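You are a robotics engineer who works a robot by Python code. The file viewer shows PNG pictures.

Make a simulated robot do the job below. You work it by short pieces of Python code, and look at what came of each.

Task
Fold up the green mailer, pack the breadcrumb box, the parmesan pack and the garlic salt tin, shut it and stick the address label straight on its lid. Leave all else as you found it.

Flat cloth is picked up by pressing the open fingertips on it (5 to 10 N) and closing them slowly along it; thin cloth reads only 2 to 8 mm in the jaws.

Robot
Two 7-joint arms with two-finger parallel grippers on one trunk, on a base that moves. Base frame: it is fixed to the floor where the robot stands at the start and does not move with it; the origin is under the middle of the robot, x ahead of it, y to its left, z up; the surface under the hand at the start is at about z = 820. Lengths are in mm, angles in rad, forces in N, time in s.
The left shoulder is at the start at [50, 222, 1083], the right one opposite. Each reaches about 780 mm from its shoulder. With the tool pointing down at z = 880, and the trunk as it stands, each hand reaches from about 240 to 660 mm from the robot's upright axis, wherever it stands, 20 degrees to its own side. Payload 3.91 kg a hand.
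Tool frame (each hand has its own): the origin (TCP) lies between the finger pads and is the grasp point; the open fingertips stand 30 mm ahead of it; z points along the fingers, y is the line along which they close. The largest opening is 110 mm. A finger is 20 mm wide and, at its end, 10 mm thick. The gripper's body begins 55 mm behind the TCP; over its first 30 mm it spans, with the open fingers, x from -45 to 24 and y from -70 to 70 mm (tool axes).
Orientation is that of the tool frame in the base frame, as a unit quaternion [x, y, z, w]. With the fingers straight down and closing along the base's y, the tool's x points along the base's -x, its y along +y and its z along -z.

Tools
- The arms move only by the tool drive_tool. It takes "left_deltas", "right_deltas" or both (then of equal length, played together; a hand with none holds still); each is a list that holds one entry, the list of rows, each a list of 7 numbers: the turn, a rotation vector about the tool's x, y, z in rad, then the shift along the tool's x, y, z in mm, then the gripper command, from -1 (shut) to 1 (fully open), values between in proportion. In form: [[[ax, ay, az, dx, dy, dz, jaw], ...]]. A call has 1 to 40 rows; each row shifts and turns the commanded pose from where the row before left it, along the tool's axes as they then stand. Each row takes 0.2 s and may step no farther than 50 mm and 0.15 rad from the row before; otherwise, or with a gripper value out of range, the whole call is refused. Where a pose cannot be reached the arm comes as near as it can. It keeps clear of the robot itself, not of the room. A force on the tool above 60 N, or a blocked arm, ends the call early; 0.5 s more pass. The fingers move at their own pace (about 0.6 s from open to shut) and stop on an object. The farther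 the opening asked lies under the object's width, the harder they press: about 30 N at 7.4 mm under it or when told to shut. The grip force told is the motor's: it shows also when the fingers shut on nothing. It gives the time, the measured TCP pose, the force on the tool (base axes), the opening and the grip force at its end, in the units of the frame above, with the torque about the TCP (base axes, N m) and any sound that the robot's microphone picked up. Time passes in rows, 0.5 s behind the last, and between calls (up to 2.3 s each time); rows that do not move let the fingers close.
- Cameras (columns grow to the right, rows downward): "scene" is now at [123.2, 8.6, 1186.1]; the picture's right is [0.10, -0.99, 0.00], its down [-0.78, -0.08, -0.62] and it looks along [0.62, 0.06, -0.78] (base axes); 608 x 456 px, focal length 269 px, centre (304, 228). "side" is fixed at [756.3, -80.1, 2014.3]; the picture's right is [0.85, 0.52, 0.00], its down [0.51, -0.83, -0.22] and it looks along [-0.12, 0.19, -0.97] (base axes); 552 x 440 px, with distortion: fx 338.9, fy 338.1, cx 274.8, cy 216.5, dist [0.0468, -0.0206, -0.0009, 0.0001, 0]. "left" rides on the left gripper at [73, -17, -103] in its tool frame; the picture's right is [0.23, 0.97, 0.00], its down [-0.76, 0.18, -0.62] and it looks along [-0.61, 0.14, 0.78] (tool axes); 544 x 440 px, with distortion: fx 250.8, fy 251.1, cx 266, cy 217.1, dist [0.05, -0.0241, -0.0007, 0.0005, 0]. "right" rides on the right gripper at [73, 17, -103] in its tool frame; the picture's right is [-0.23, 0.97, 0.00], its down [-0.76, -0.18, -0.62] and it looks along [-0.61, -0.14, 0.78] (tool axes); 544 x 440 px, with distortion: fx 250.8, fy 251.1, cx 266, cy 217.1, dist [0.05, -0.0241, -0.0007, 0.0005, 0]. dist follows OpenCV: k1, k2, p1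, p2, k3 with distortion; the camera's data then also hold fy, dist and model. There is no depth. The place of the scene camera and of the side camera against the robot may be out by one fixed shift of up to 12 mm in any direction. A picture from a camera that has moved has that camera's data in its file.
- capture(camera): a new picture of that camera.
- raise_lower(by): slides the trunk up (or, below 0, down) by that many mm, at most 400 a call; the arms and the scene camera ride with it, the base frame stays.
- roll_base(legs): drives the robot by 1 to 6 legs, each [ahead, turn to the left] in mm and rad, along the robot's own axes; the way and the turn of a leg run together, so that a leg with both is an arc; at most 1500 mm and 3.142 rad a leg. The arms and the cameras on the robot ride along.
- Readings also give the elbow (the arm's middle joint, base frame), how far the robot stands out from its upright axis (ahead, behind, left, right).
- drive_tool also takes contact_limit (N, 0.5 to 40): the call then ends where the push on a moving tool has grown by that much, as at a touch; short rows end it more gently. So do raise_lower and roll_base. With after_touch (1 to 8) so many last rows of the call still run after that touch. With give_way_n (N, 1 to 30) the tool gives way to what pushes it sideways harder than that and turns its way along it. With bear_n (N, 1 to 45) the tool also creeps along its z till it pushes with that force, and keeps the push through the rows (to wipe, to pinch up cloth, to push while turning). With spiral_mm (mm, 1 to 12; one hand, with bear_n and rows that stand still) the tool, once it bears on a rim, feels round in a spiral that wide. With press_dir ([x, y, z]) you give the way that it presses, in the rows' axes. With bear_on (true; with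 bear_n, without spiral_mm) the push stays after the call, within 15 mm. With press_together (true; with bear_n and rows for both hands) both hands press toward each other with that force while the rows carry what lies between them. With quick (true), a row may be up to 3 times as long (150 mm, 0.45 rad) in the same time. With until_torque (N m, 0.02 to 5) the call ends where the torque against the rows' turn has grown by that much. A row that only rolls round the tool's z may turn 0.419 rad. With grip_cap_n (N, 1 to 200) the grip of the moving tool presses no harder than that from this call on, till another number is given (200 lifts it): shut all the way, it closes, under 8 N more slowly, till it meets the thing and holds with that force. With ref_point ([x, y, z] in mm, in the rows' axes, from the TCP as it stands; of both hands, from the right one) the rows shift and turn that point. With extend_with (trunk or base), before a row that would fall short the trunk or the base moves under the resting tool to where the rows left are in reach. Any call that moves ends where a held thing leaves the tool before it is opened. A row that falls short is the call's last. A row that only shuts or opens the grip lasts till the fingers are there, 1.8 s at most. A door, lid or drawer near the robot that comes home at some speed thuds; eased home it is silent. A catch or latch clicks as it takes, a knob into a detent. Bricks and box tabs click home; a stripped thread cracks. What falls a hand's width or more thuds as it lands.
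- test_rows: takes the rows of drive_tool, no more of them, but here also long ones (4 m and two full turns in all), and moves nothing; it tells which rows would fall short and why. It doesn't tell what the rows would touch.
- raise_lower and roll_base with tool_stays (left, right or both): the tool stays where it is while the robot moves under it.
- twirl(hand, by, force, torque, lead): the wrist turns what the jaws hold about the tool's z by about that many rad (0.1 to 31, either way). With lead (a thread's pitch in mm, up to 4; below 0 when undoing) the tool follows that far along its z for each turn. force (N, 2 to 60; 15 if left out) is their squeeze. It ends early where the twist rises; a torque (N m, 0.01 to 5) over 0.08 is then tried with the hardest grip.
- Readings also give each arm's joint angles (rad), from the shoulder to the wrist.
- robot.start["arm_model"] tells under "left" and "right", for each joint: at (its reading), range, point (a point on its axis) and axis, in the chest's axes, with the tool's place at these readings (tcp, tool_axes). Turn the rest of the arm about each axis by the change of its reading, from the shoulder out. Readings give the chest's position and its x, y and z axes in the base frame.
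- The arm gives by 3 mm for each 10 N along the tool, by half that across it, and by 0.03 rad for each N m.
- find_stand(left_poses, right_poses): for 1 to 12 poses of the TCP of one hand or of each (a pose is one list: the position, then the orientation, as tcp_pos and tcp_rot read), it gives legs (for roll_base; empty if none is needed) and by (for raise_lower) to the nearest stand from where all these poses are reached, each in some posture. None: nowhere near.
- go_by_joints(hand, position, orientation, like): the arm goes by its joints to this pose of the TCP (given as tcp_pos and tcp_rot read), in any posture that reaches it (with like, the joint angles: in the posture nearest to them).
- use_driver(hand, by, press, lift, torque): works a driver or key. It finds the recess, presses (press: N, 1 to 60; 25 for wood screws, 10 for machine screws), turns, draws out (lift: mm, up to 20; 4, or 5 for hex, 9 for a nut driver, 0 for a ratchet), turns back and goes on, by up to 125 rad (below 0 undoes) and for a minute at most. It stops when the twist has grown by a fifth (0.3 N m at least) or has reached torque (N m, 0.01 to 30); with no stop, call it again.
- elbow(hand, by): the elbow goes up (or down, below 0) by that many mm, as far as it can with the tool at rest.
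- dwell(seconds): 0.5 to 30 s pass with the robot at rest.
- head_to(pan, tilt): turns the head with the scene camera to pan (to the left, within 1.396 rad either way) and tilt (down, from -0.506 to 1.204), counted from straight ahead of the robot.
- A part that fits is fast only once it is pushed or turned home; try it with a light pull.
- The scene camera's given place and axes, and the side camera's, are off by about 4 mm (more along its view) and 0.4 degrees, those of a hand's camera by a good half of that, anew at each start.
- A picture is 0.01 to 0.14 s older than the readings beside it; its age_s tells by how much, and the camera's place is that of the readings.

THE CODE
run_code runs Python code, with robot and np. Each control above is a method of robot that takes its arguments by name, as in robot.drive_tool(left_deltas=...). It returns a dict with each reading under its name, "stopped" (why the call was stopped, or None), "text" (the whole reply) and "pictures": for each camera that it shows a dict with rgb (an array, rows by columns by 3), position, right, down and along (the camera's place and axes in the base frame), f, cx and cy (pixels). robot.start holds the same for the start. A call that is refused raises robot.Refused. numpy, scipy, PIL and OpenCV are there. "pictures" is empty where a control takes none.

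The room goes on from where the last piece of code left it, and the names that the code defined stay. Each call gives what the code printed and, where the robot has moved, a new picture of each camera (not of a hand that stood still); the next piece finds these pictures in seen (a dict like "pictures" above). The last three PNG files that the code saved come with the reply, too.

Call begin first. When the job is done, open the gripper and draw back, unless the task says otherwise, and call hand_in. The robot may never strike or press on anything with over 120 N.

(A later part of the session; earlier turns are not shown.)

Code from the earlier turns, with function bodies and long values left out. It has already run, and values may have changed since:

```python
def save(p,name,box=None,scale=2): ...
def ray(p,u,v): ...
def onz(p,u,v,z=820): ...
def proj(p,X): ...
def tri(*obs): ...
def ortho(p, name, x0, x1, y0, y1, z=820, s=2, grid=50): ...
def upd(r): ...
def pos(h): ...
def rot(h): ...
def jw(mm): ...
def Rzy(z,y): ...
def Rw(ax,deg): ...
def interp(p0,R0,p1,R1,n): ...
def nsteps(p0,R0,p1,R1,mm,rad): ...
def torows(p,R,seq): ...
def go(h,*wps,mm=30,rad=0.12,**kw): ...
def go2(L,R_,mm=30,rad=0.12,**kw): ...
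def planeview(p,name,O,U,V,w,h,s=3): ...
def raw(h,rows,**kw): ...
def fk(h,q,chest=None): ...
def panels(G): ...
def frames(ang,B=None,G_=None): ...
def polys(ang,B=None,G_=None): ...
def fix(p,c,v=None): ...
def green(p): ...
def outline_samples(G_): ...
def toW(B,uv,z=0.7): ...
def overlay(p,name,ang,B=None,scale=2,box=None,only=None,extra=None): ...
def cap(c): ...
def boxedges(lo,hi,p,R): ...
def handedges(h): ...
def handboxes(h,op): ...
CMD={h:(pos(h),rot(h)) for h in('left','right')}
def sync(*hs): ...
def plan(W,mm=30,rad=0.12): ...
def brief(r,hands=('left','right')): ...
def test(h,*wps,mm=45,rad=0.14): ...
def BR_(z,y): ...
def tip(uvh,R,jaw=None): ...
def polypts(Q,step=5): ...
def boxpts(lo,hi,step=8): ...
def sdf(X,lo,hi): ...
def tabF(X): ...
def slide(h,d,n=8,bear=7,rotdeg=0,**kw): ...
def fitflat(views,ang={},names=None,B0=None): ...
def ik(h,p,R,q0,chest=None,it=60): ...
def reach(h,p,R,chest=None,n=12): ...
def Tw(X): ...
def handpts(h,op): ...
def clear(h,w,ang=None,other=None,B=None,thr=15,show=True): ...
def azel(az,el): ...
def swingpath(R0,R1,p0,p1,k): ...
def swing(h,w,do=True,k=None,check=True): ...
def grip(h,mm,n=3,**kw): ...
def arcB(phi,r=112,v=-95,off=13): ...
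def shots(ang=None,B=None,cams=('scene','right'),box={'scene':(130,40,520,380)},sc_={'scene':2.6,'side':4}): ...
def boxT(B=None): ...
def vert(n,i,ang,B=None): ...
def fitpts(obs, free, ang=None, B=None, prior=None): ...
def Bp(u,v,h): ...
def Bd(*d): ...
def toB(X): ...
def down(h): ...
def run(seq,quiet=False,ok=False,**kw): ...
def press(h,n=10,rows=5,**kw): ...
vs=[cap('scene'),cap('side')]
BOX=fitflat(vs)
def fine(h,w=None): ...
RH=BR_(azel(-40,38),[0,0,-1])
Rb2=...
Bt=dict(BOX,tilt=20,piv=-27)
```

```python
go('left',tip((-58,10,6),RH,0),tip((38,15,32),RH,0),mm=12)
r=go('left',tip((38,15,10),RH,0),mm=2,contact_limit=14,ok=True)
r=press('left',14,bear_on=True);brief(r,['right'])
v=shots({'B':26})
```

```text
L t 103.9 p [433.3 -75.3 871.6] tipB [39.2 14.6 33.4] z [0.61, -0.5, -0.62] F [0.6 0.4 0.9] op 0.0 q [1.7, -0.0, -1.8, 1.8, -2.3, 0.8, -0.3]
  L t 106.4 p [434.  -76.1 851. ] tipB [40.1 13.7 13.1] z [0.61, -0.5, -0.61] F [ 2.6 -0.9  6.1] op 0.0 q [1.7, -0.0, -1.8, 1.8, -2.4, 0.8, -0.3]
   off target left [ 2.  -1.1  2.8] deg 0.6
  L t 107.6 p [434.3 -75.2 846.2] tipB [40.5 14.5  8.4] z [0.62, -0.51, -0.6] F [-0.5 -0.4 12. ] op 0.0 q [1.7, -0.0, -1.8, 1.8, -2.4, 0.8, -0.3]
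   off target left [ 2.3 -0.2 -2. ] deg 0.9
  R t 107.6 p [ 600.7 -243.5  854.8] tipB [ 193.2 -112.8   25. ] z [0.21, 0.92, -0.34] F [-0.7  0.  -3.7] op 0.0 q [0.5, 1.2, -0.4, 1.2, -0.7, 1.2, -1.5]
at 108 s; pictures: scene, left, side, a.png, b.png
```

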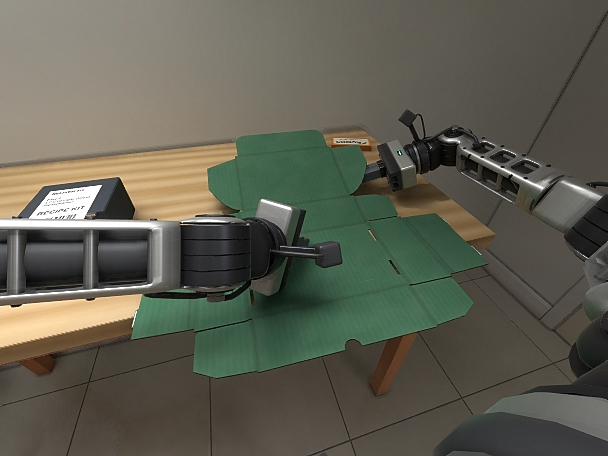

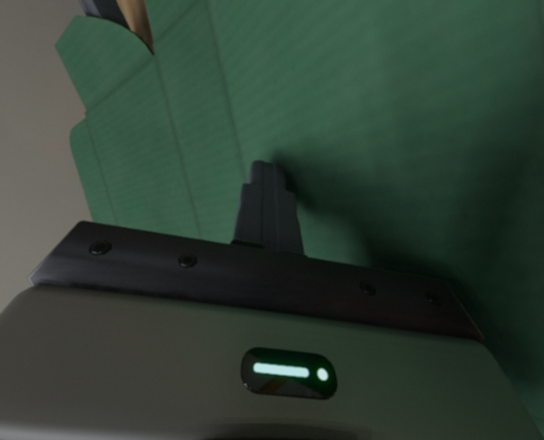

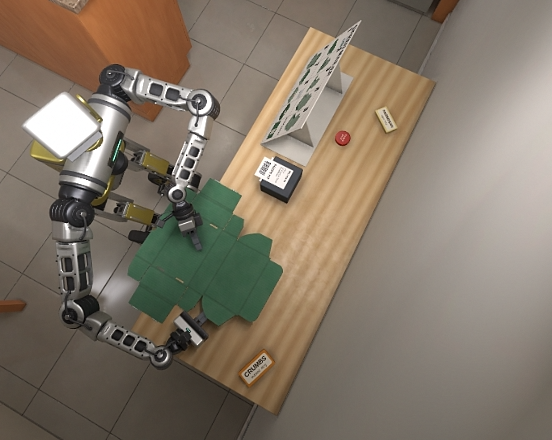

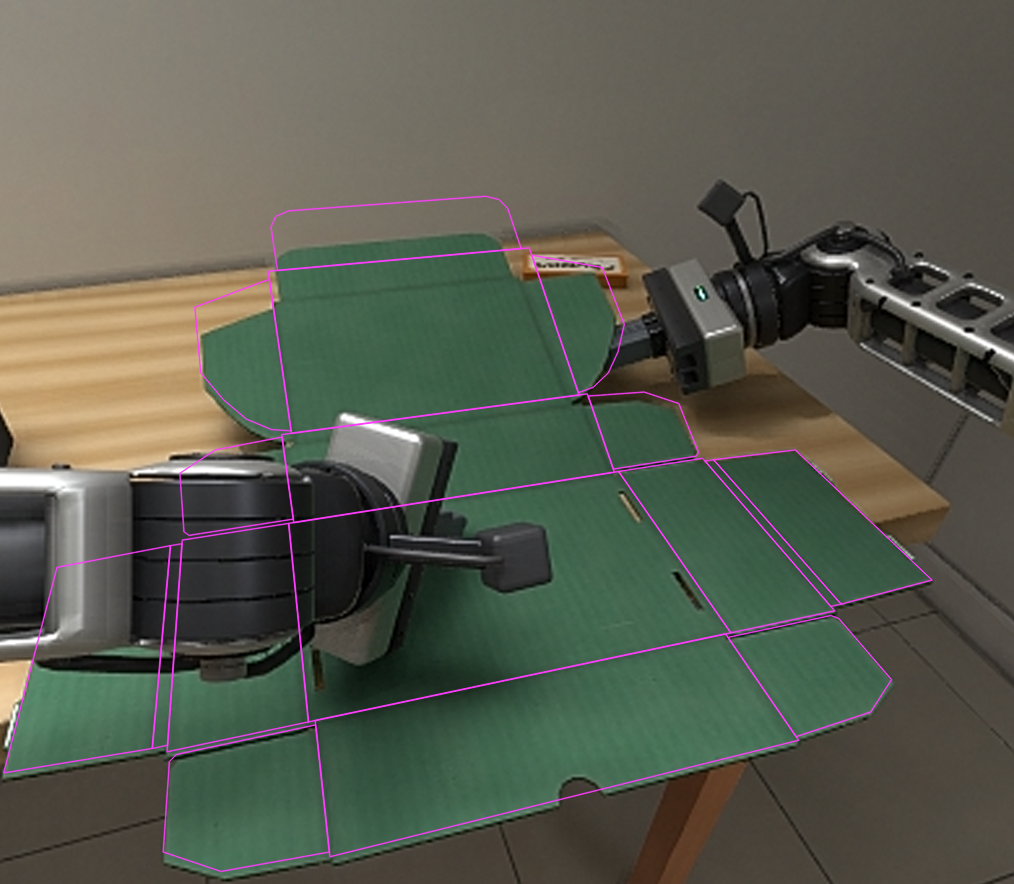

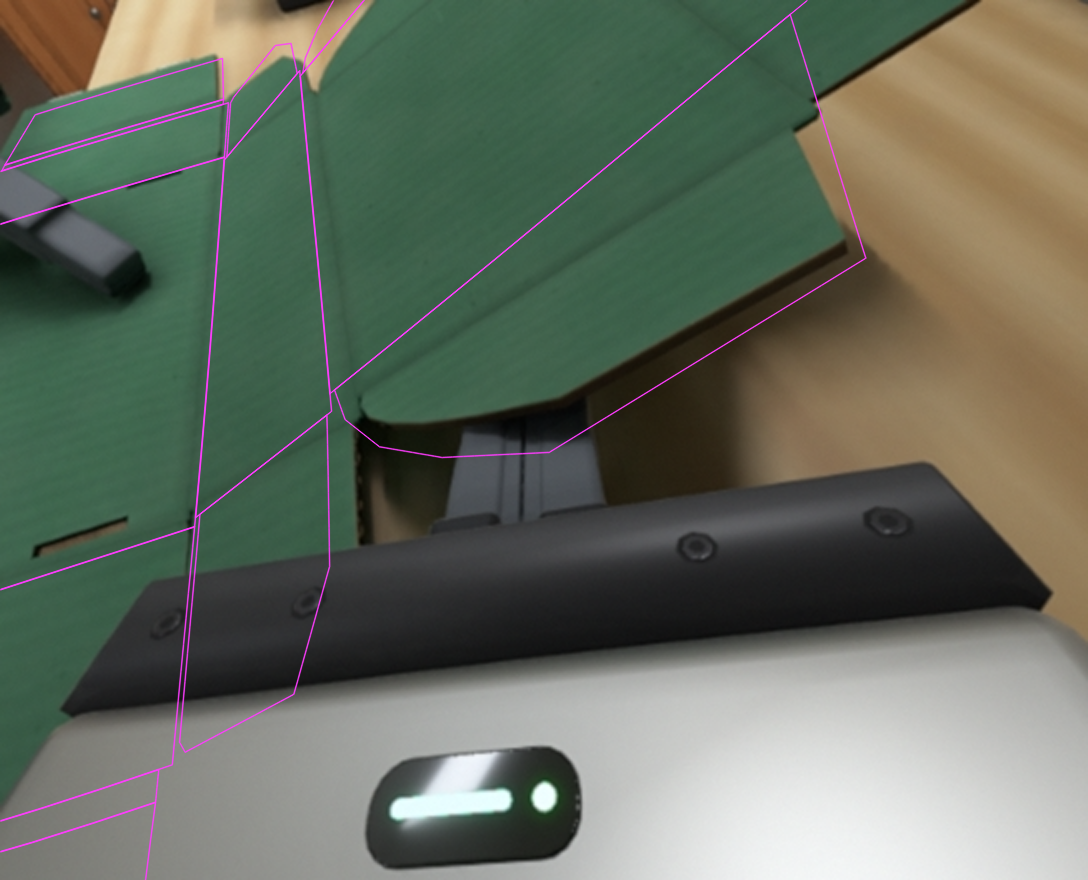

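```python
def Rcamup(az,el):
    R=BR_(azel(az,el),np.cross([0,0,1.],azel(az,0)))
    return R if R[2,0]>0 else R@Rw('z',180)
W=[tip(arcB(ph,118,vv,15),Rcamup(az,20),0) for ph,vv,az in((25,-106,82),(35,-102,86),(45,-100,88),(55,-100,90))]
for w,ph in zip(W,(25,35,45,55)): clear('right',w,{'B':ph,'wr':15},thr=10)
test('right',*W)
go('right',*W,(None,None),(None,None),(None,None),mm=8)
W=[tip(arcB(ph,118,-100,13),Rcamup(90,20),0) for ph in(65,75,85,95)]
r=go('right',*W,(None,None),(None,None),(None,None),mm=8);brief(r,['left'])
v=shots({'B':95})
```

```text
clr r [ 188.3 -106.    37.8] fin/wr:-6 tip/wr:-1 tip/lid:1
   clr r [ 180.3 -102.    56.9] fin/wr:-6 tip/wr:-2 tip/lid:-0
   clr r [ 169.  -100.    74.3] fin/wr:-4 tip/wr:-1 tip/lid:-1
   clr r [ 155.  -100.    89.6] fin/wr:-3 tip/wr:-0 tip/lid:0 body/wr:10
test right 4 : every row is in reach
  R t 110.5 p [ 569.6 -232.2  919. ] tipB [ 156.  -100.4   89.1] z [-0.0, 0.94, -0.34] F [ 1.5 -1.2 -2.3] op 0.0 q [0.7, 1.2, -0.5, 1.2, -0.7, 1.5, -1.4]
  R t 113.6 p [ 492.  -232.6  950.1] tipB [ 78.3 -99.9 120.2] z [-0.0, 0.94, -0.34] F [1.9 0.9 0. ] op 0.0 q [0.4, 1.7, -0.5, 1.6, -0.2, 1.2, -1.6]
  L t 113.6 p [432.7 -75.1 847.5] tipB [38.8 14.6  9.7] z [0.61, -0.51, -0.6] F [ 2.   1.7 12.8] op 0.0 q [1.7, -0.0, -1.8, 1.8, -2.4, 0.8, -0.3]
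at 114 s; pictures: scene, right, side, a.png, b.png
```

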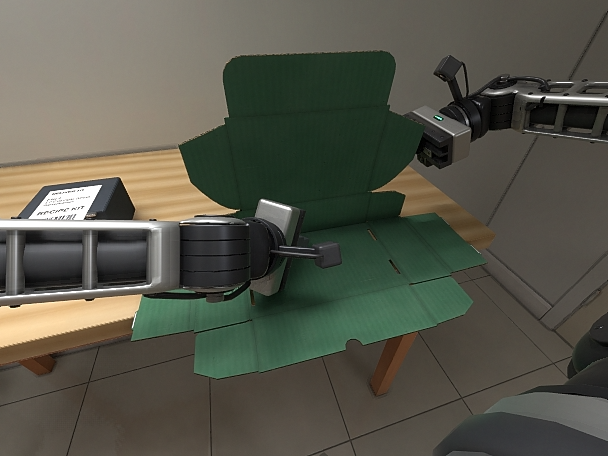

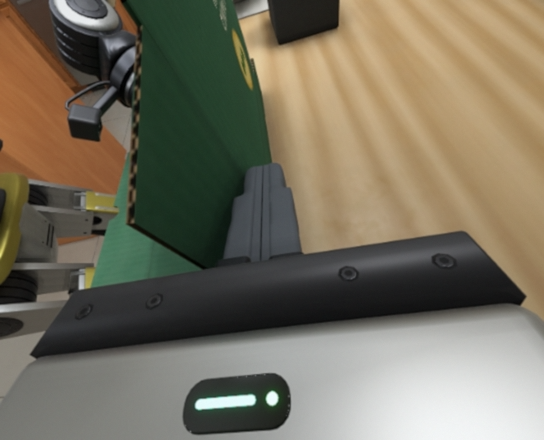

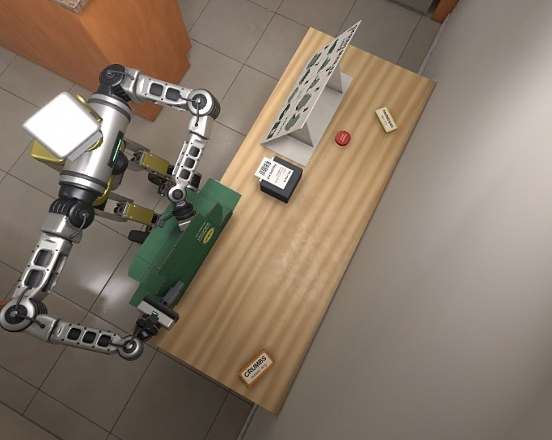

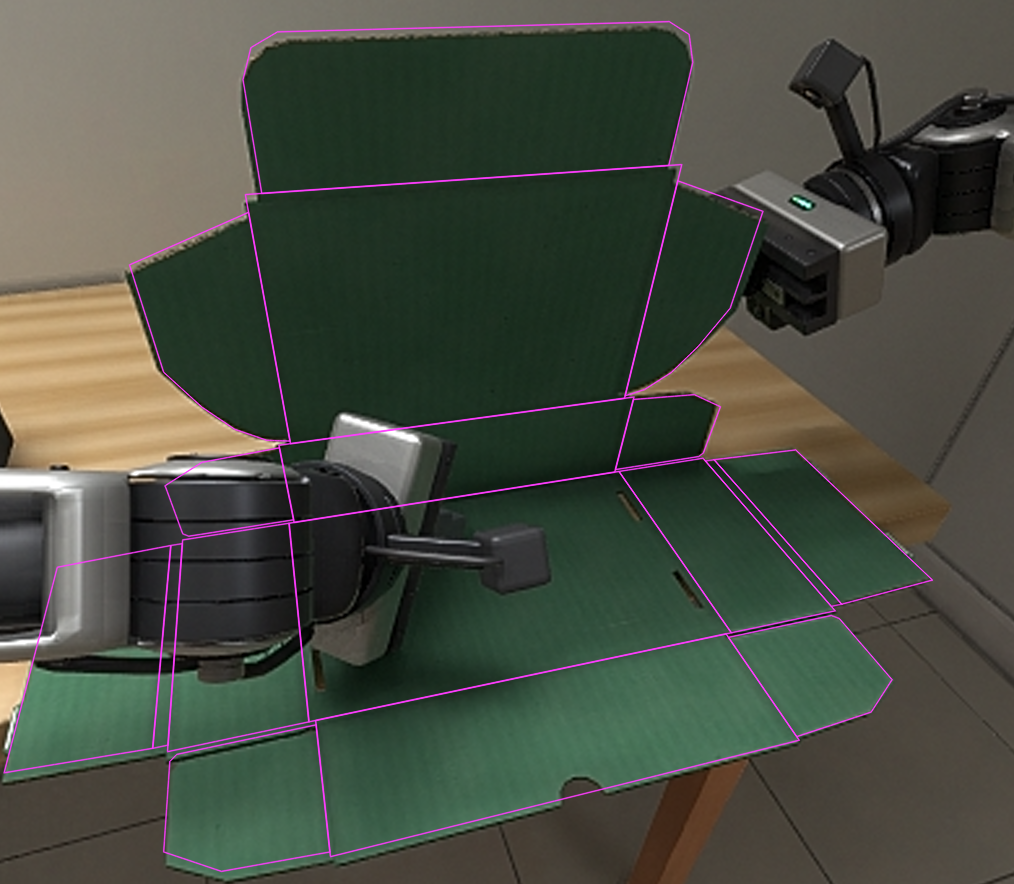

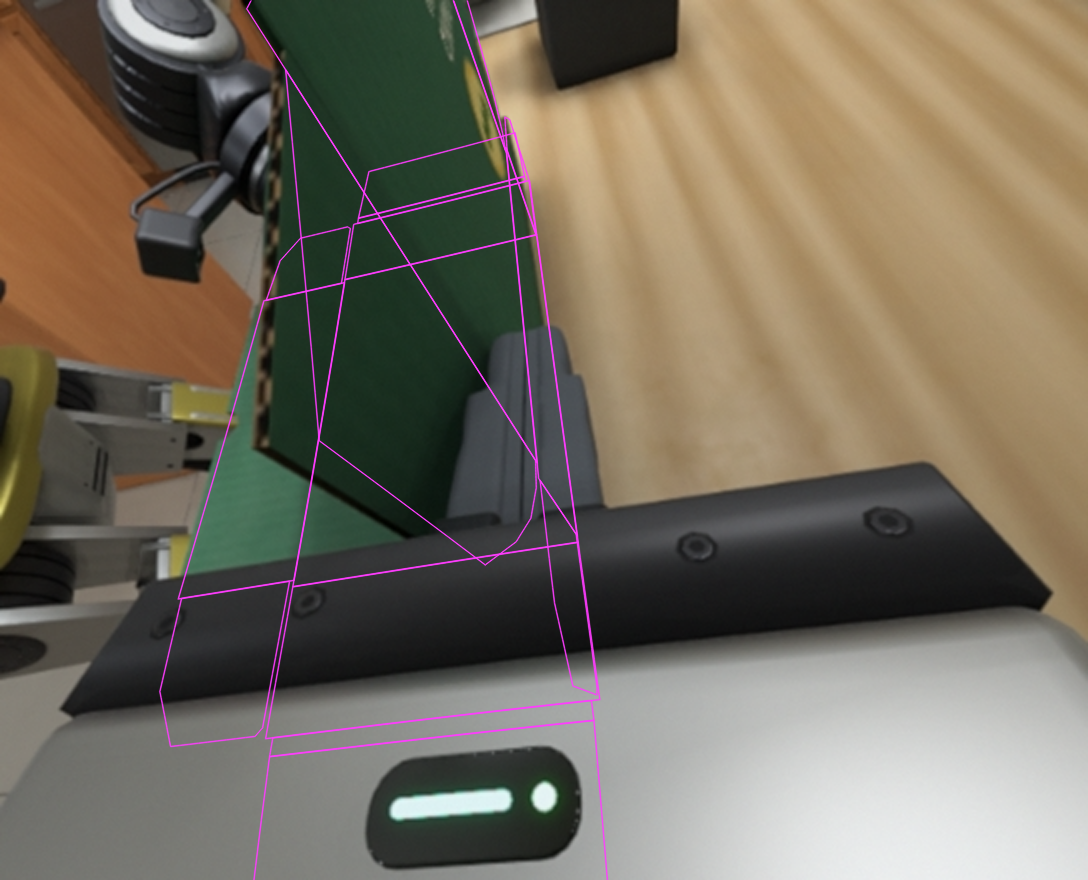

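```python
W=[tip(arcB(ph,118,-104,15),Rcamup(90,20),0) for ph in(85,75,65,55,45)]
r=go('right',*W,(None,None),(None,None),(None,None),mm=10)
robot.dwell(seconds=2)
v=shots({'B':65},cams=('scene','right','side'))
```

```text
R t 118.1 p [ 583.8 -237.5  903.8] tipB [ 170.  -105.8   73.9] z [-0.0, 0.94, -0.34] F [0.  0.9 0. ] op 0.0 q [0.7, 1.2, -0.4, 1.1, -0.8, 1.6, -1.4]
at 120 s; pictures: scene, right, side, a.png, b.png, c.png
```

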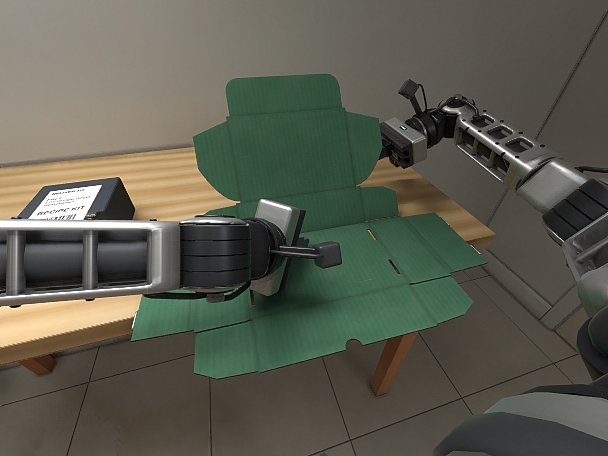

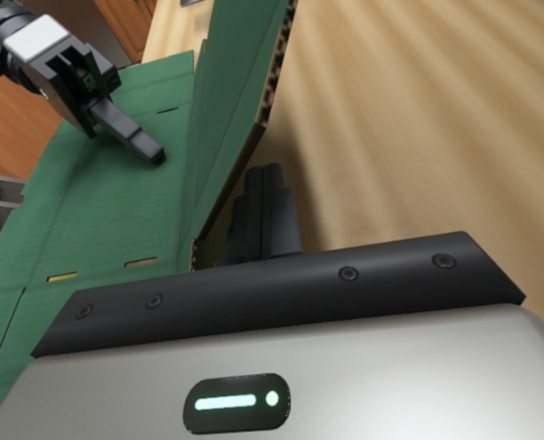

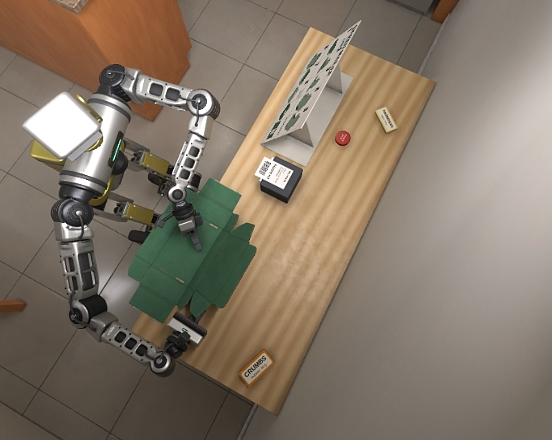

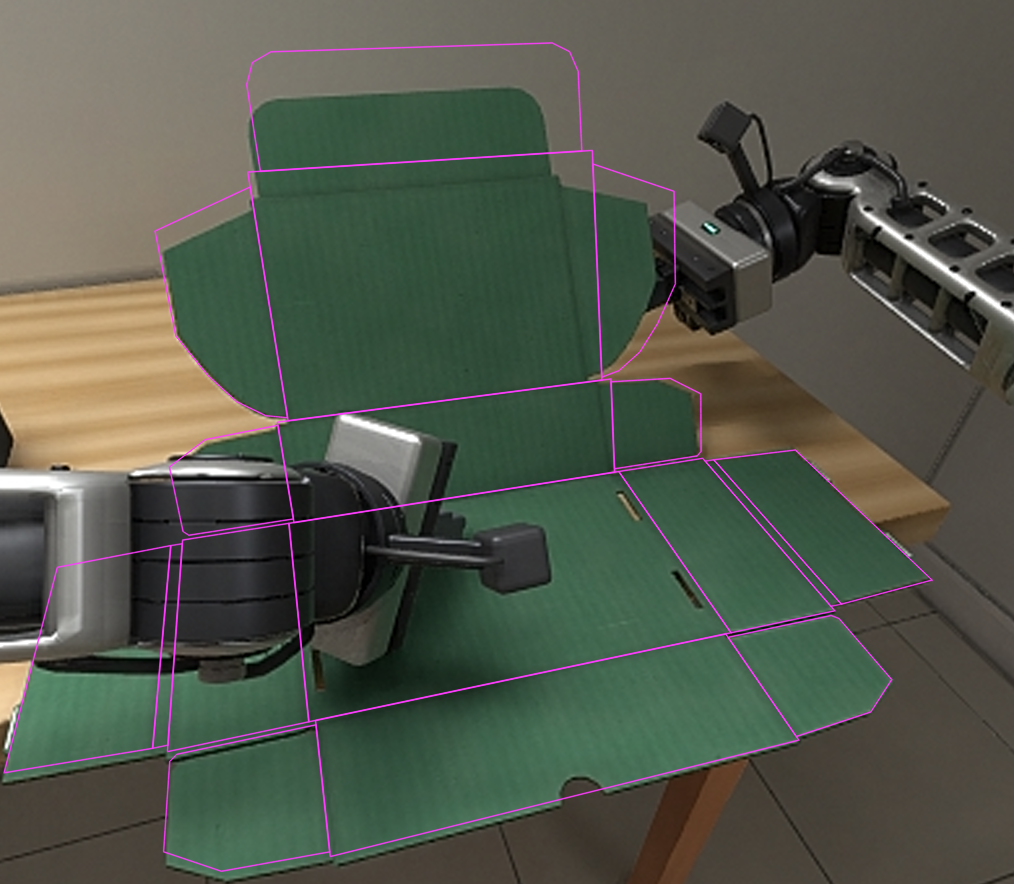

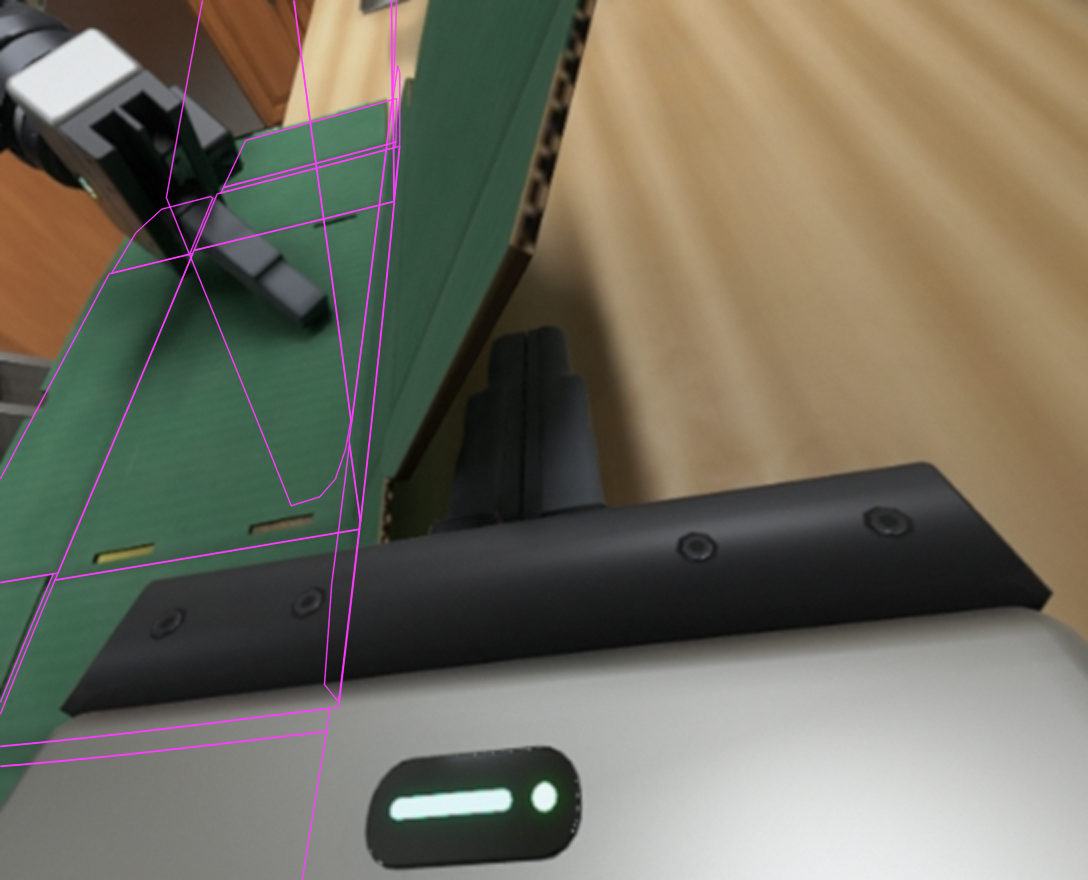

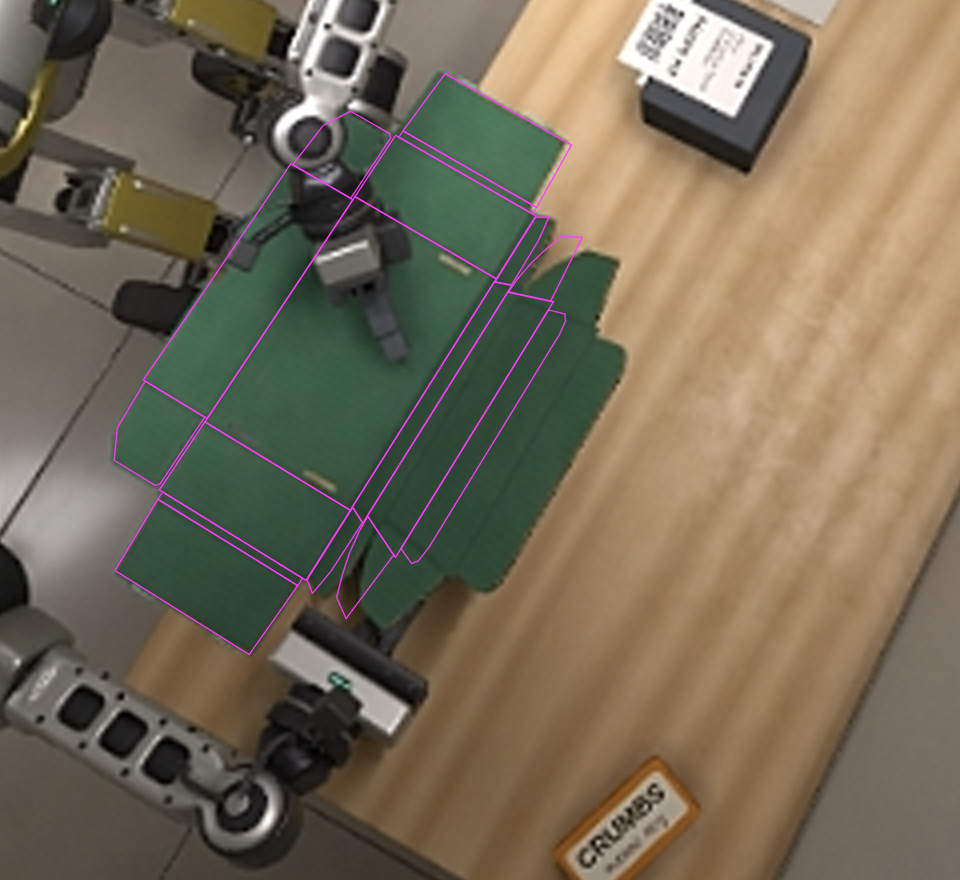

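```python
ZB={'scene':((130,40),2.6),'side':((100,160),4),'left':((0,0),2),'right':((0,0),2)}
def ob(c,n,i,X,Y,vv=None):
    (a,b),s=ZB[c];return ((vv or v)[c],n,i,a+(X+.5)/s-.5,b+(Y+.5)/s-.5)
ANG,B_=fitpts([ob('scene','wl',5,163,252),ob('scene','wr',5,646,204),ob('scene','lid',1,558,176),ob('scene','eBr',4,668,380),ob('side','wl',5,617,259),ob('side','wr',5,384,628),
 ob('scene','ir',1,933,580),ob('scene','ir',2,797,450),ob('scene','il',1,2,780),ob('side','il',1,445,73),ob('side','il',2,566,146),ob('side','ir',1,115,571),ob('side','ir',2,250,654),ob('right','wr',5,588,-30),ob('right','wr',4,527,250)][:13]+[ob('right','wr',4,527,250)],['x','y','th','B','lid','wr'],{'B':55})
print(B_)
for az,el,u0,v0 in((-40,35,-60,80),(-20,30,-60,60),(-60,33,-62,105),(-30,33,-65,100)):
    RR=BR_(azel(az,el),[0,0,-1]);print(az,el,u0,v0)
    for b in(130,140,150): clear('left',tip((u0,v0,11),RR,0),{'B':b},thr=12)
```

```text
fit {'x': 410.0, 'y': -105.6, 'th': 0.9, 'B': 63.9, 'lid': 5.9, 'wr': -108.5} res [-4.7, -7.9, -39.4, -0.1, 16.0, -10.8, 0.6, -0.4, -11.8, -7.6, 17.3, -18.5, 0.4, 0.5, -0.4, 0.3, 0.4, -0.5, -0.9, -0.3, 0.5, -0.8, -0.6, -0.4, -0.7, -0.2, 0.5, 0.5]
{'x': 410.04799530990533, 'y': -105.61710703785947, 'th': 0.864060709893329}
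-40 35 -60 80
   clr l [-60.  80.  11.] tip/base:2 tip/F:4
   clr l [-60.  80.  11.] tip/base:2 tip/F:4 body/wl:8
   clr l [-60.  80.  11.] body/wl:-17 body/lid:-7 body/tuck:-4 tip/base:2 tip/F:4
-20 30 -60 60
   clr l [-60.  60.  11.] tip/base:1 tip/F:5 body/eFl:6 body/F:8 fin/F:10
   clr l [-60.  60.  11.] tip/base:1 tip/F:5 body/eFl:6 body/F:8 fin/F:10
   clr l [-60.  60.  11.] body/wl:-3 body/lid:-2 body/tuck:-0 tip/base:1 tip/F:5 body/eFl:6 body/F:8 fin/F:10
-60 33 -62 105
   clr l [-62. 105.  11.] tip/base:1 tip/F:2 tip/ol:3 tip/eFl:7 body/eFl:11 body/il:11 fin/eFl:11 fin/ol:11
   clr l [-62. 105.  11.] body/wl:0 tip/base:1 tip/F:2 tip/ol:3 tip/eFl:7 body/eFl:11 body/il:11 fin/eFl:11 fin/ol:11
   clr l [-62. 105.  11.] body/wl:-12 tip/base:1 tip/F:2 tip/ol:3 tip/eFl:7 body/eFl:11 body/il:11 fin/eFl:11 fin/ol:11
-30 33 -65 100
   clr l [-65. 100.  11.] tip/base:1 tip/F:1 tip/ol:5 tip/eFl:8 fin/eFl:11 fin/F:11
   clr l [-65. 100.  11.] tip/base:1 tip/F:1 tip/ol:5 tip/eFl:8 fin/eFl:11 fin/F:11
   clr l [-65. 100.  11.] body/wl:-1 tip/base:1 tip/F:1 body/lid:4 tip/ol:5 body/tuck:6 tip/eFl:8 fin/eFl:11 fin/F:11
at 120 s; pictures: none, as the robot has not moved
```

```python
ANG,BOX=fitpts([ob('scene','wl',5,163,252),ob('scene','wr',5,646,204),ob('scene','lid',1,558,176),ob('scene','eBr',4,668,380),ob('side','wl',5,617,259),ob('side','wr',5,384,628),
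 ob('scene','ir',1,933,580),ob('scene','ir',2,797,450),ob('scene','il',1,2,780),ob('side','il',1,445,73),ob('side','il',2,566,146),ob('side','ir',1,115,571),ob('side','ir',2,250,654)],['x','y','th','B','lid','wr'],{'B':55})
RH=BR_(azel(-32,34),[0,0,-1])
wh=tip((-5,35,11),RH,0);print(reach('left',wh[0],RH))
for b in(122,126,130): clear('left',wh,{'B':b},thr=14)
go('left',(pos('left')+[0,0,14],None));
go('left',tip((-5,35,22),RH,0));fine('left');go('left',tip((-5,35,13),RH,0))
press('left',20,bear_on=True)
```

```text
fit {'x': 410.3, 'y': -104.9, 'th': 1.1, 'B': 63.9, 'lid': -17.9, 'wr': 9.1} res [0.5, -0.4, 0.6, 0.1, 1.4, 0.9, -0.2, -0.6, 0.3, 0.1, -0.2, 1.0, -0.5, -0.2, -1.3, -0.1, -0.2, 0.3, -1.0, -0.5, 0.4, -1.2, -0.1, -0.2, -0.1, -0.3]
(np.True_, 0.21, [1.8, -0.1, -1.9, 2.0, -2.6, 1.0, 0.2], array([ 262.3,  285.5, 1074.4]))
   clr l [-5. 35. 11.] tip/base:2 tip/table:3 fin/base:12 body/F:13 body/base:13 body/ol:13 body/eFl:13 fin/table:13
   clr l [-5. 35. 11.] tip/base:2 tip/table:3 fin/base:12 body/F:13 body/base:13 body/ol:13 body/eFl:13 fin/table:13 body/lid:13
   clr l [-5. 35. 11.] tip/base:2 tip/table:3 body/lid:4 body/wl:8 fin/base:12 body/F:13 body/base:13 body/ol:13 body/eFl:13 fin/table:13
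  L t 120.7 p [430.9 -76.5 854.5] tipB [39.  12.5 16.3] z [0.61, -0.5, -0.62] F [-0.7  0.3  0.6] op 0.0 q [1.7, -0.0, -1.8, 1.8, -2.4, 0.8, -0.3]
   off target left [-1.8 -1.3 -7. ] deg 1.0
  L t 121.5 p [381.7 -57.2 854. ] tipB [-6.8 35.2 17.1] z [0.7, -0.42, -0.57] F [ 0.5 -0.8  0.3] op 0.0 q [1.6, -0.0, -1.8, 2.0, -2.6, 1.1, -0.0]
   off target left [-1.6  0.  -4.5] deg 0.9
   off target left [-1.5 -0.2 -4.6] deg 0.9
  L t 122.5 p [381.8 -58.3 858.2] tipB [-6.6 33.9 21.7] z [0.71, -0.43, -0.56] F [-0.7  1.2  0.2] op 0.0 q [1.6, 0.0, -1.8, 2.0, -2.6, 1.1, -0.0]
  L t 123.2 p [383.1 -58.3 850.5] tipB [-5.2 33.9 14. ] z [0.71, -0.43, -0.56] F [ 0.  -0.3  0. ] op 0.0 q [1.6, 0.0, -1.8, 2.0, -2.7, 1.1, -0.0]
  L t 124.4 p [382.6 -57.2 845.6] tipB [-5.3 34.8  9.8] z [0.72, -0.43, -0.54] F [-1.3  3.  19.7] op 0.0 q [1.6, 0.0, -1.8, 2.0, -2.7, 1.1, -0.0]
   off target left [-0.7  0.  -3.9] deg 1.6
at 124 s; pictures: scene, left, side
```

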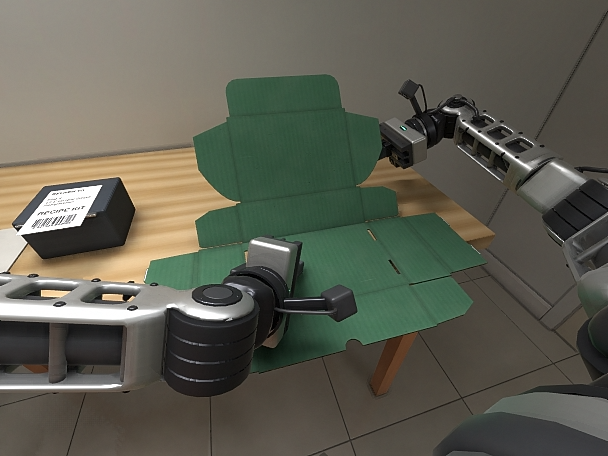

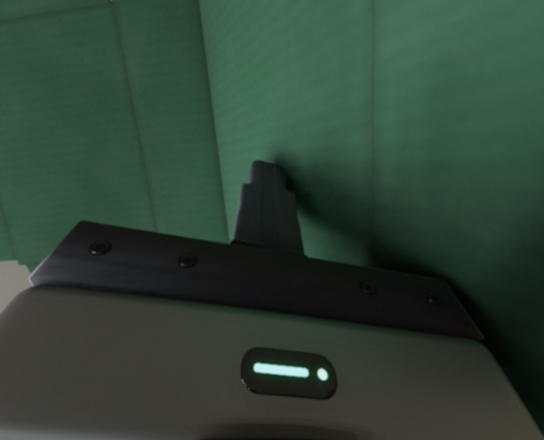

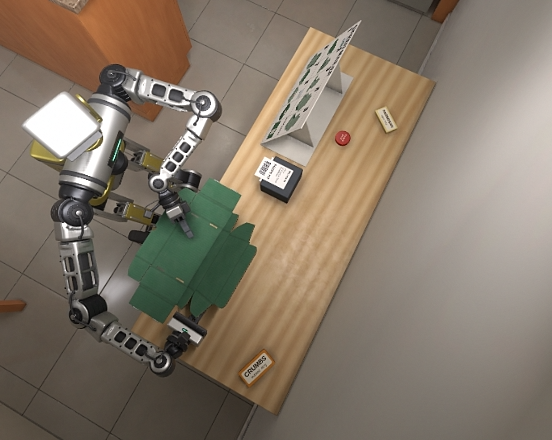

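```python
v=shots(ANG,cams=('scene','right','left'))
```

```text
at 124 s; pictures: a.png, b.png, c.png
```

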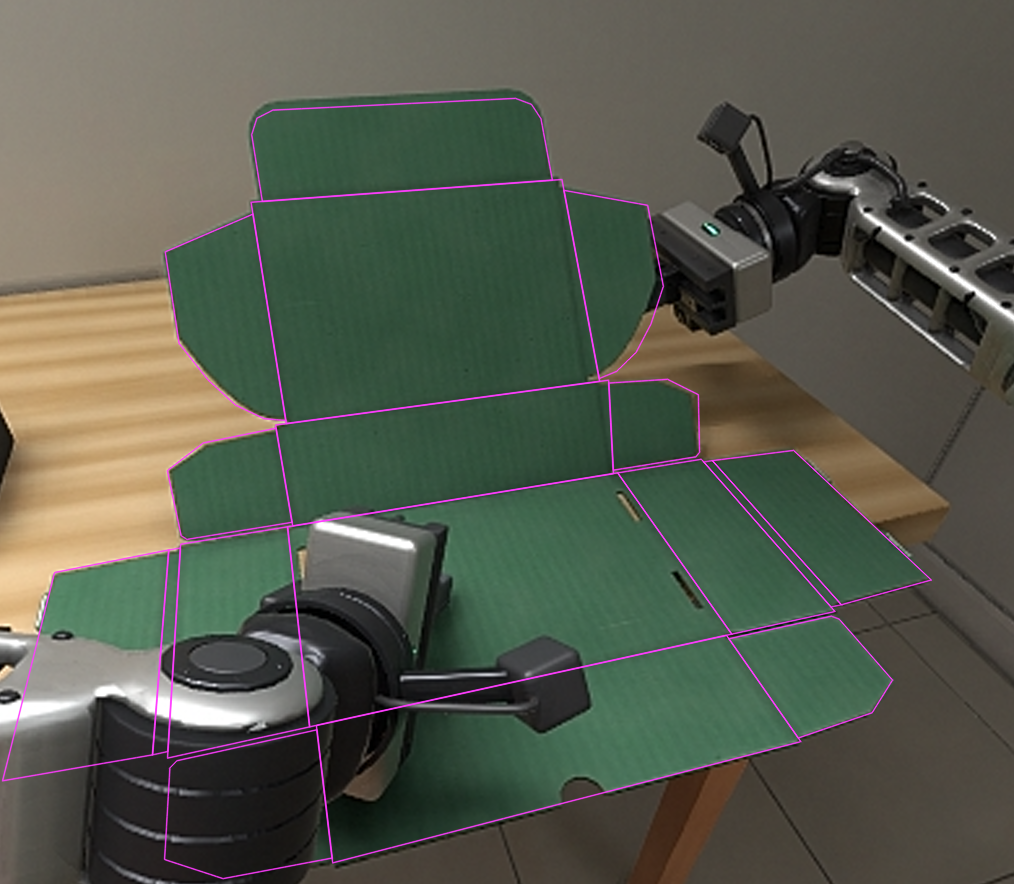

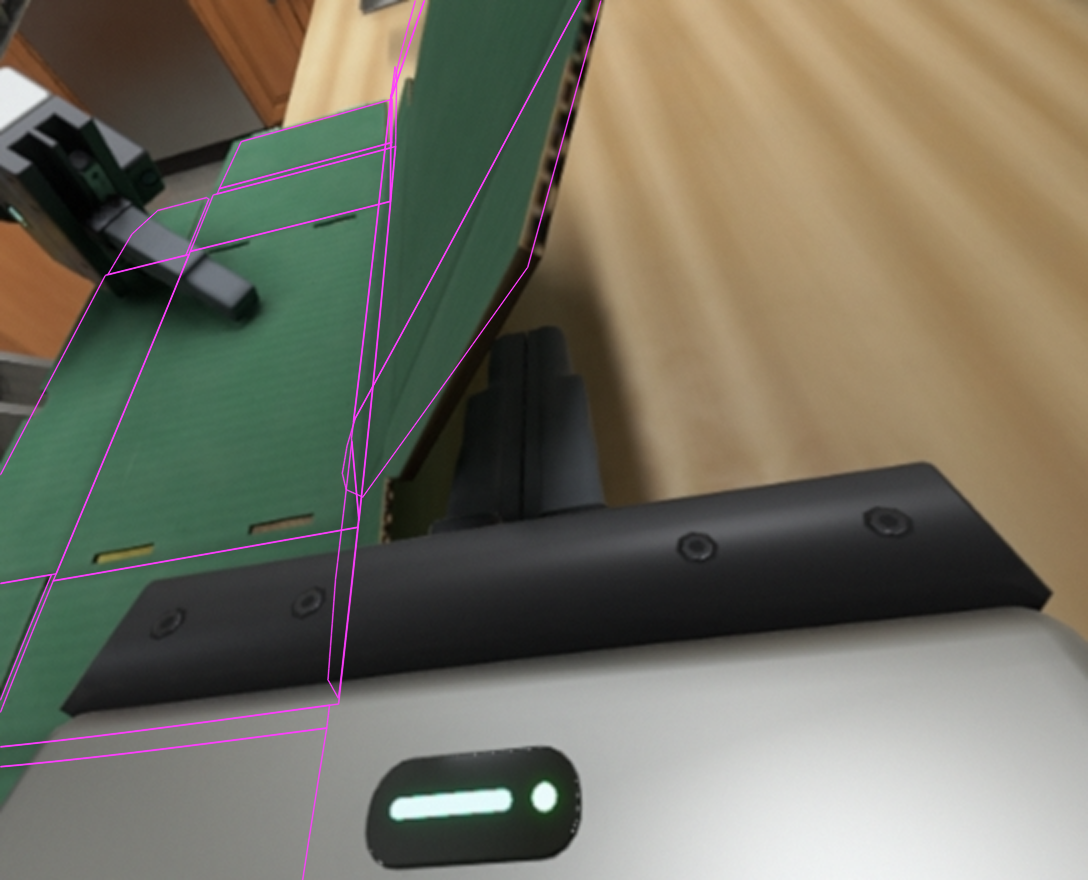

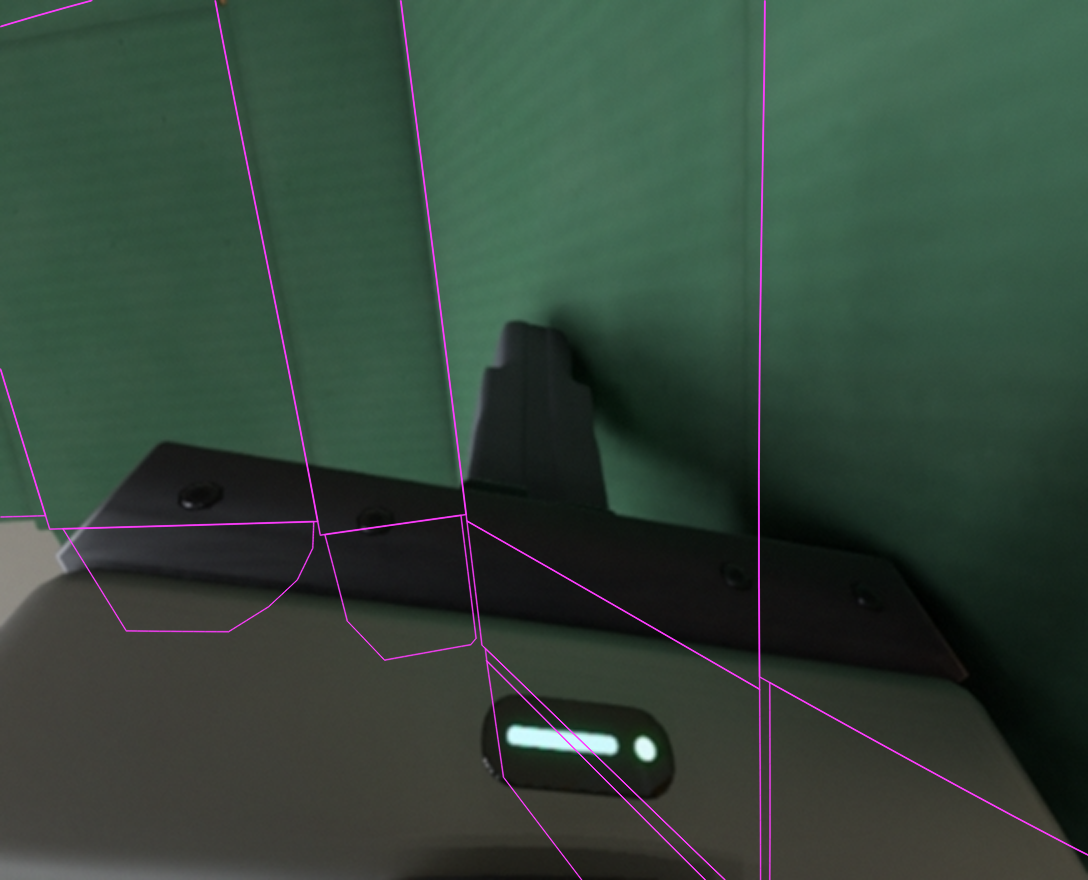

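```python
ANG={'B':53,'wr':8}
def backfold(top,start=55,end=62,hold=6,r_=118):
    phs=list(np.arange(start,top,10))+[top]
    W=[tip(arcB(ph,r_,-97 if ph>60 else -102,13),Rcamup(90,20),0) for ph in phs]
    r=go('right',*W,*[(None,None)]*hold,mm=11);brief(r,['left'])
    vv={c:cap(c) for c in('scene','right','side')}
    W=[tip(arcB(ph,r_,-104,15),Rcamup(90,20),0) for ph in list(np.arange(top-10,end,-10))+[end]]
    r=go('right',*W,(None,None),(None,None),mm=14)
    return vv
v1=backfold(124,end=55)
overlay(v1['scene'],'c.png',{'B':124},scale=1.6)
robot.dwell(seconds=1)
v=shots({'B':75})
```

```text
R t 129.1 p [ 431.5 -230.4  935.9] tipB [ 18.9 -97.7 105.9] z [-0.01, 0.94, -0.34] F [ 1.9 -1.1  0.3] op 0.0 q [0.4, 2.0, -0.8, 1.9, 0.1, 1.2, -1.9]
  L t 129.1 p [382.7 -57.4 845.5] tipB [-5.2 34.6  9.7] z [0.72, -0.43, -0.54] F [-2.2  1.7 20.1] op 0.0 q [1.6, 0.0, -1.8, 2.0, -2.7, 1.1, -0.0]
  R t 132.4 p [ 566.7 -235.1  918.7] tipB [ 153.9 -105.1   88.8] z [-0.01, 0.94, -0.34] F [ 0.3 -0.2  0.4] op 0.0 q [0.6, 1.2, -0.3, 1.2, -0.8, 1.6, -1.3]
at 133 s; pictures: scene, right, side, c.png, a.png, b.png
```

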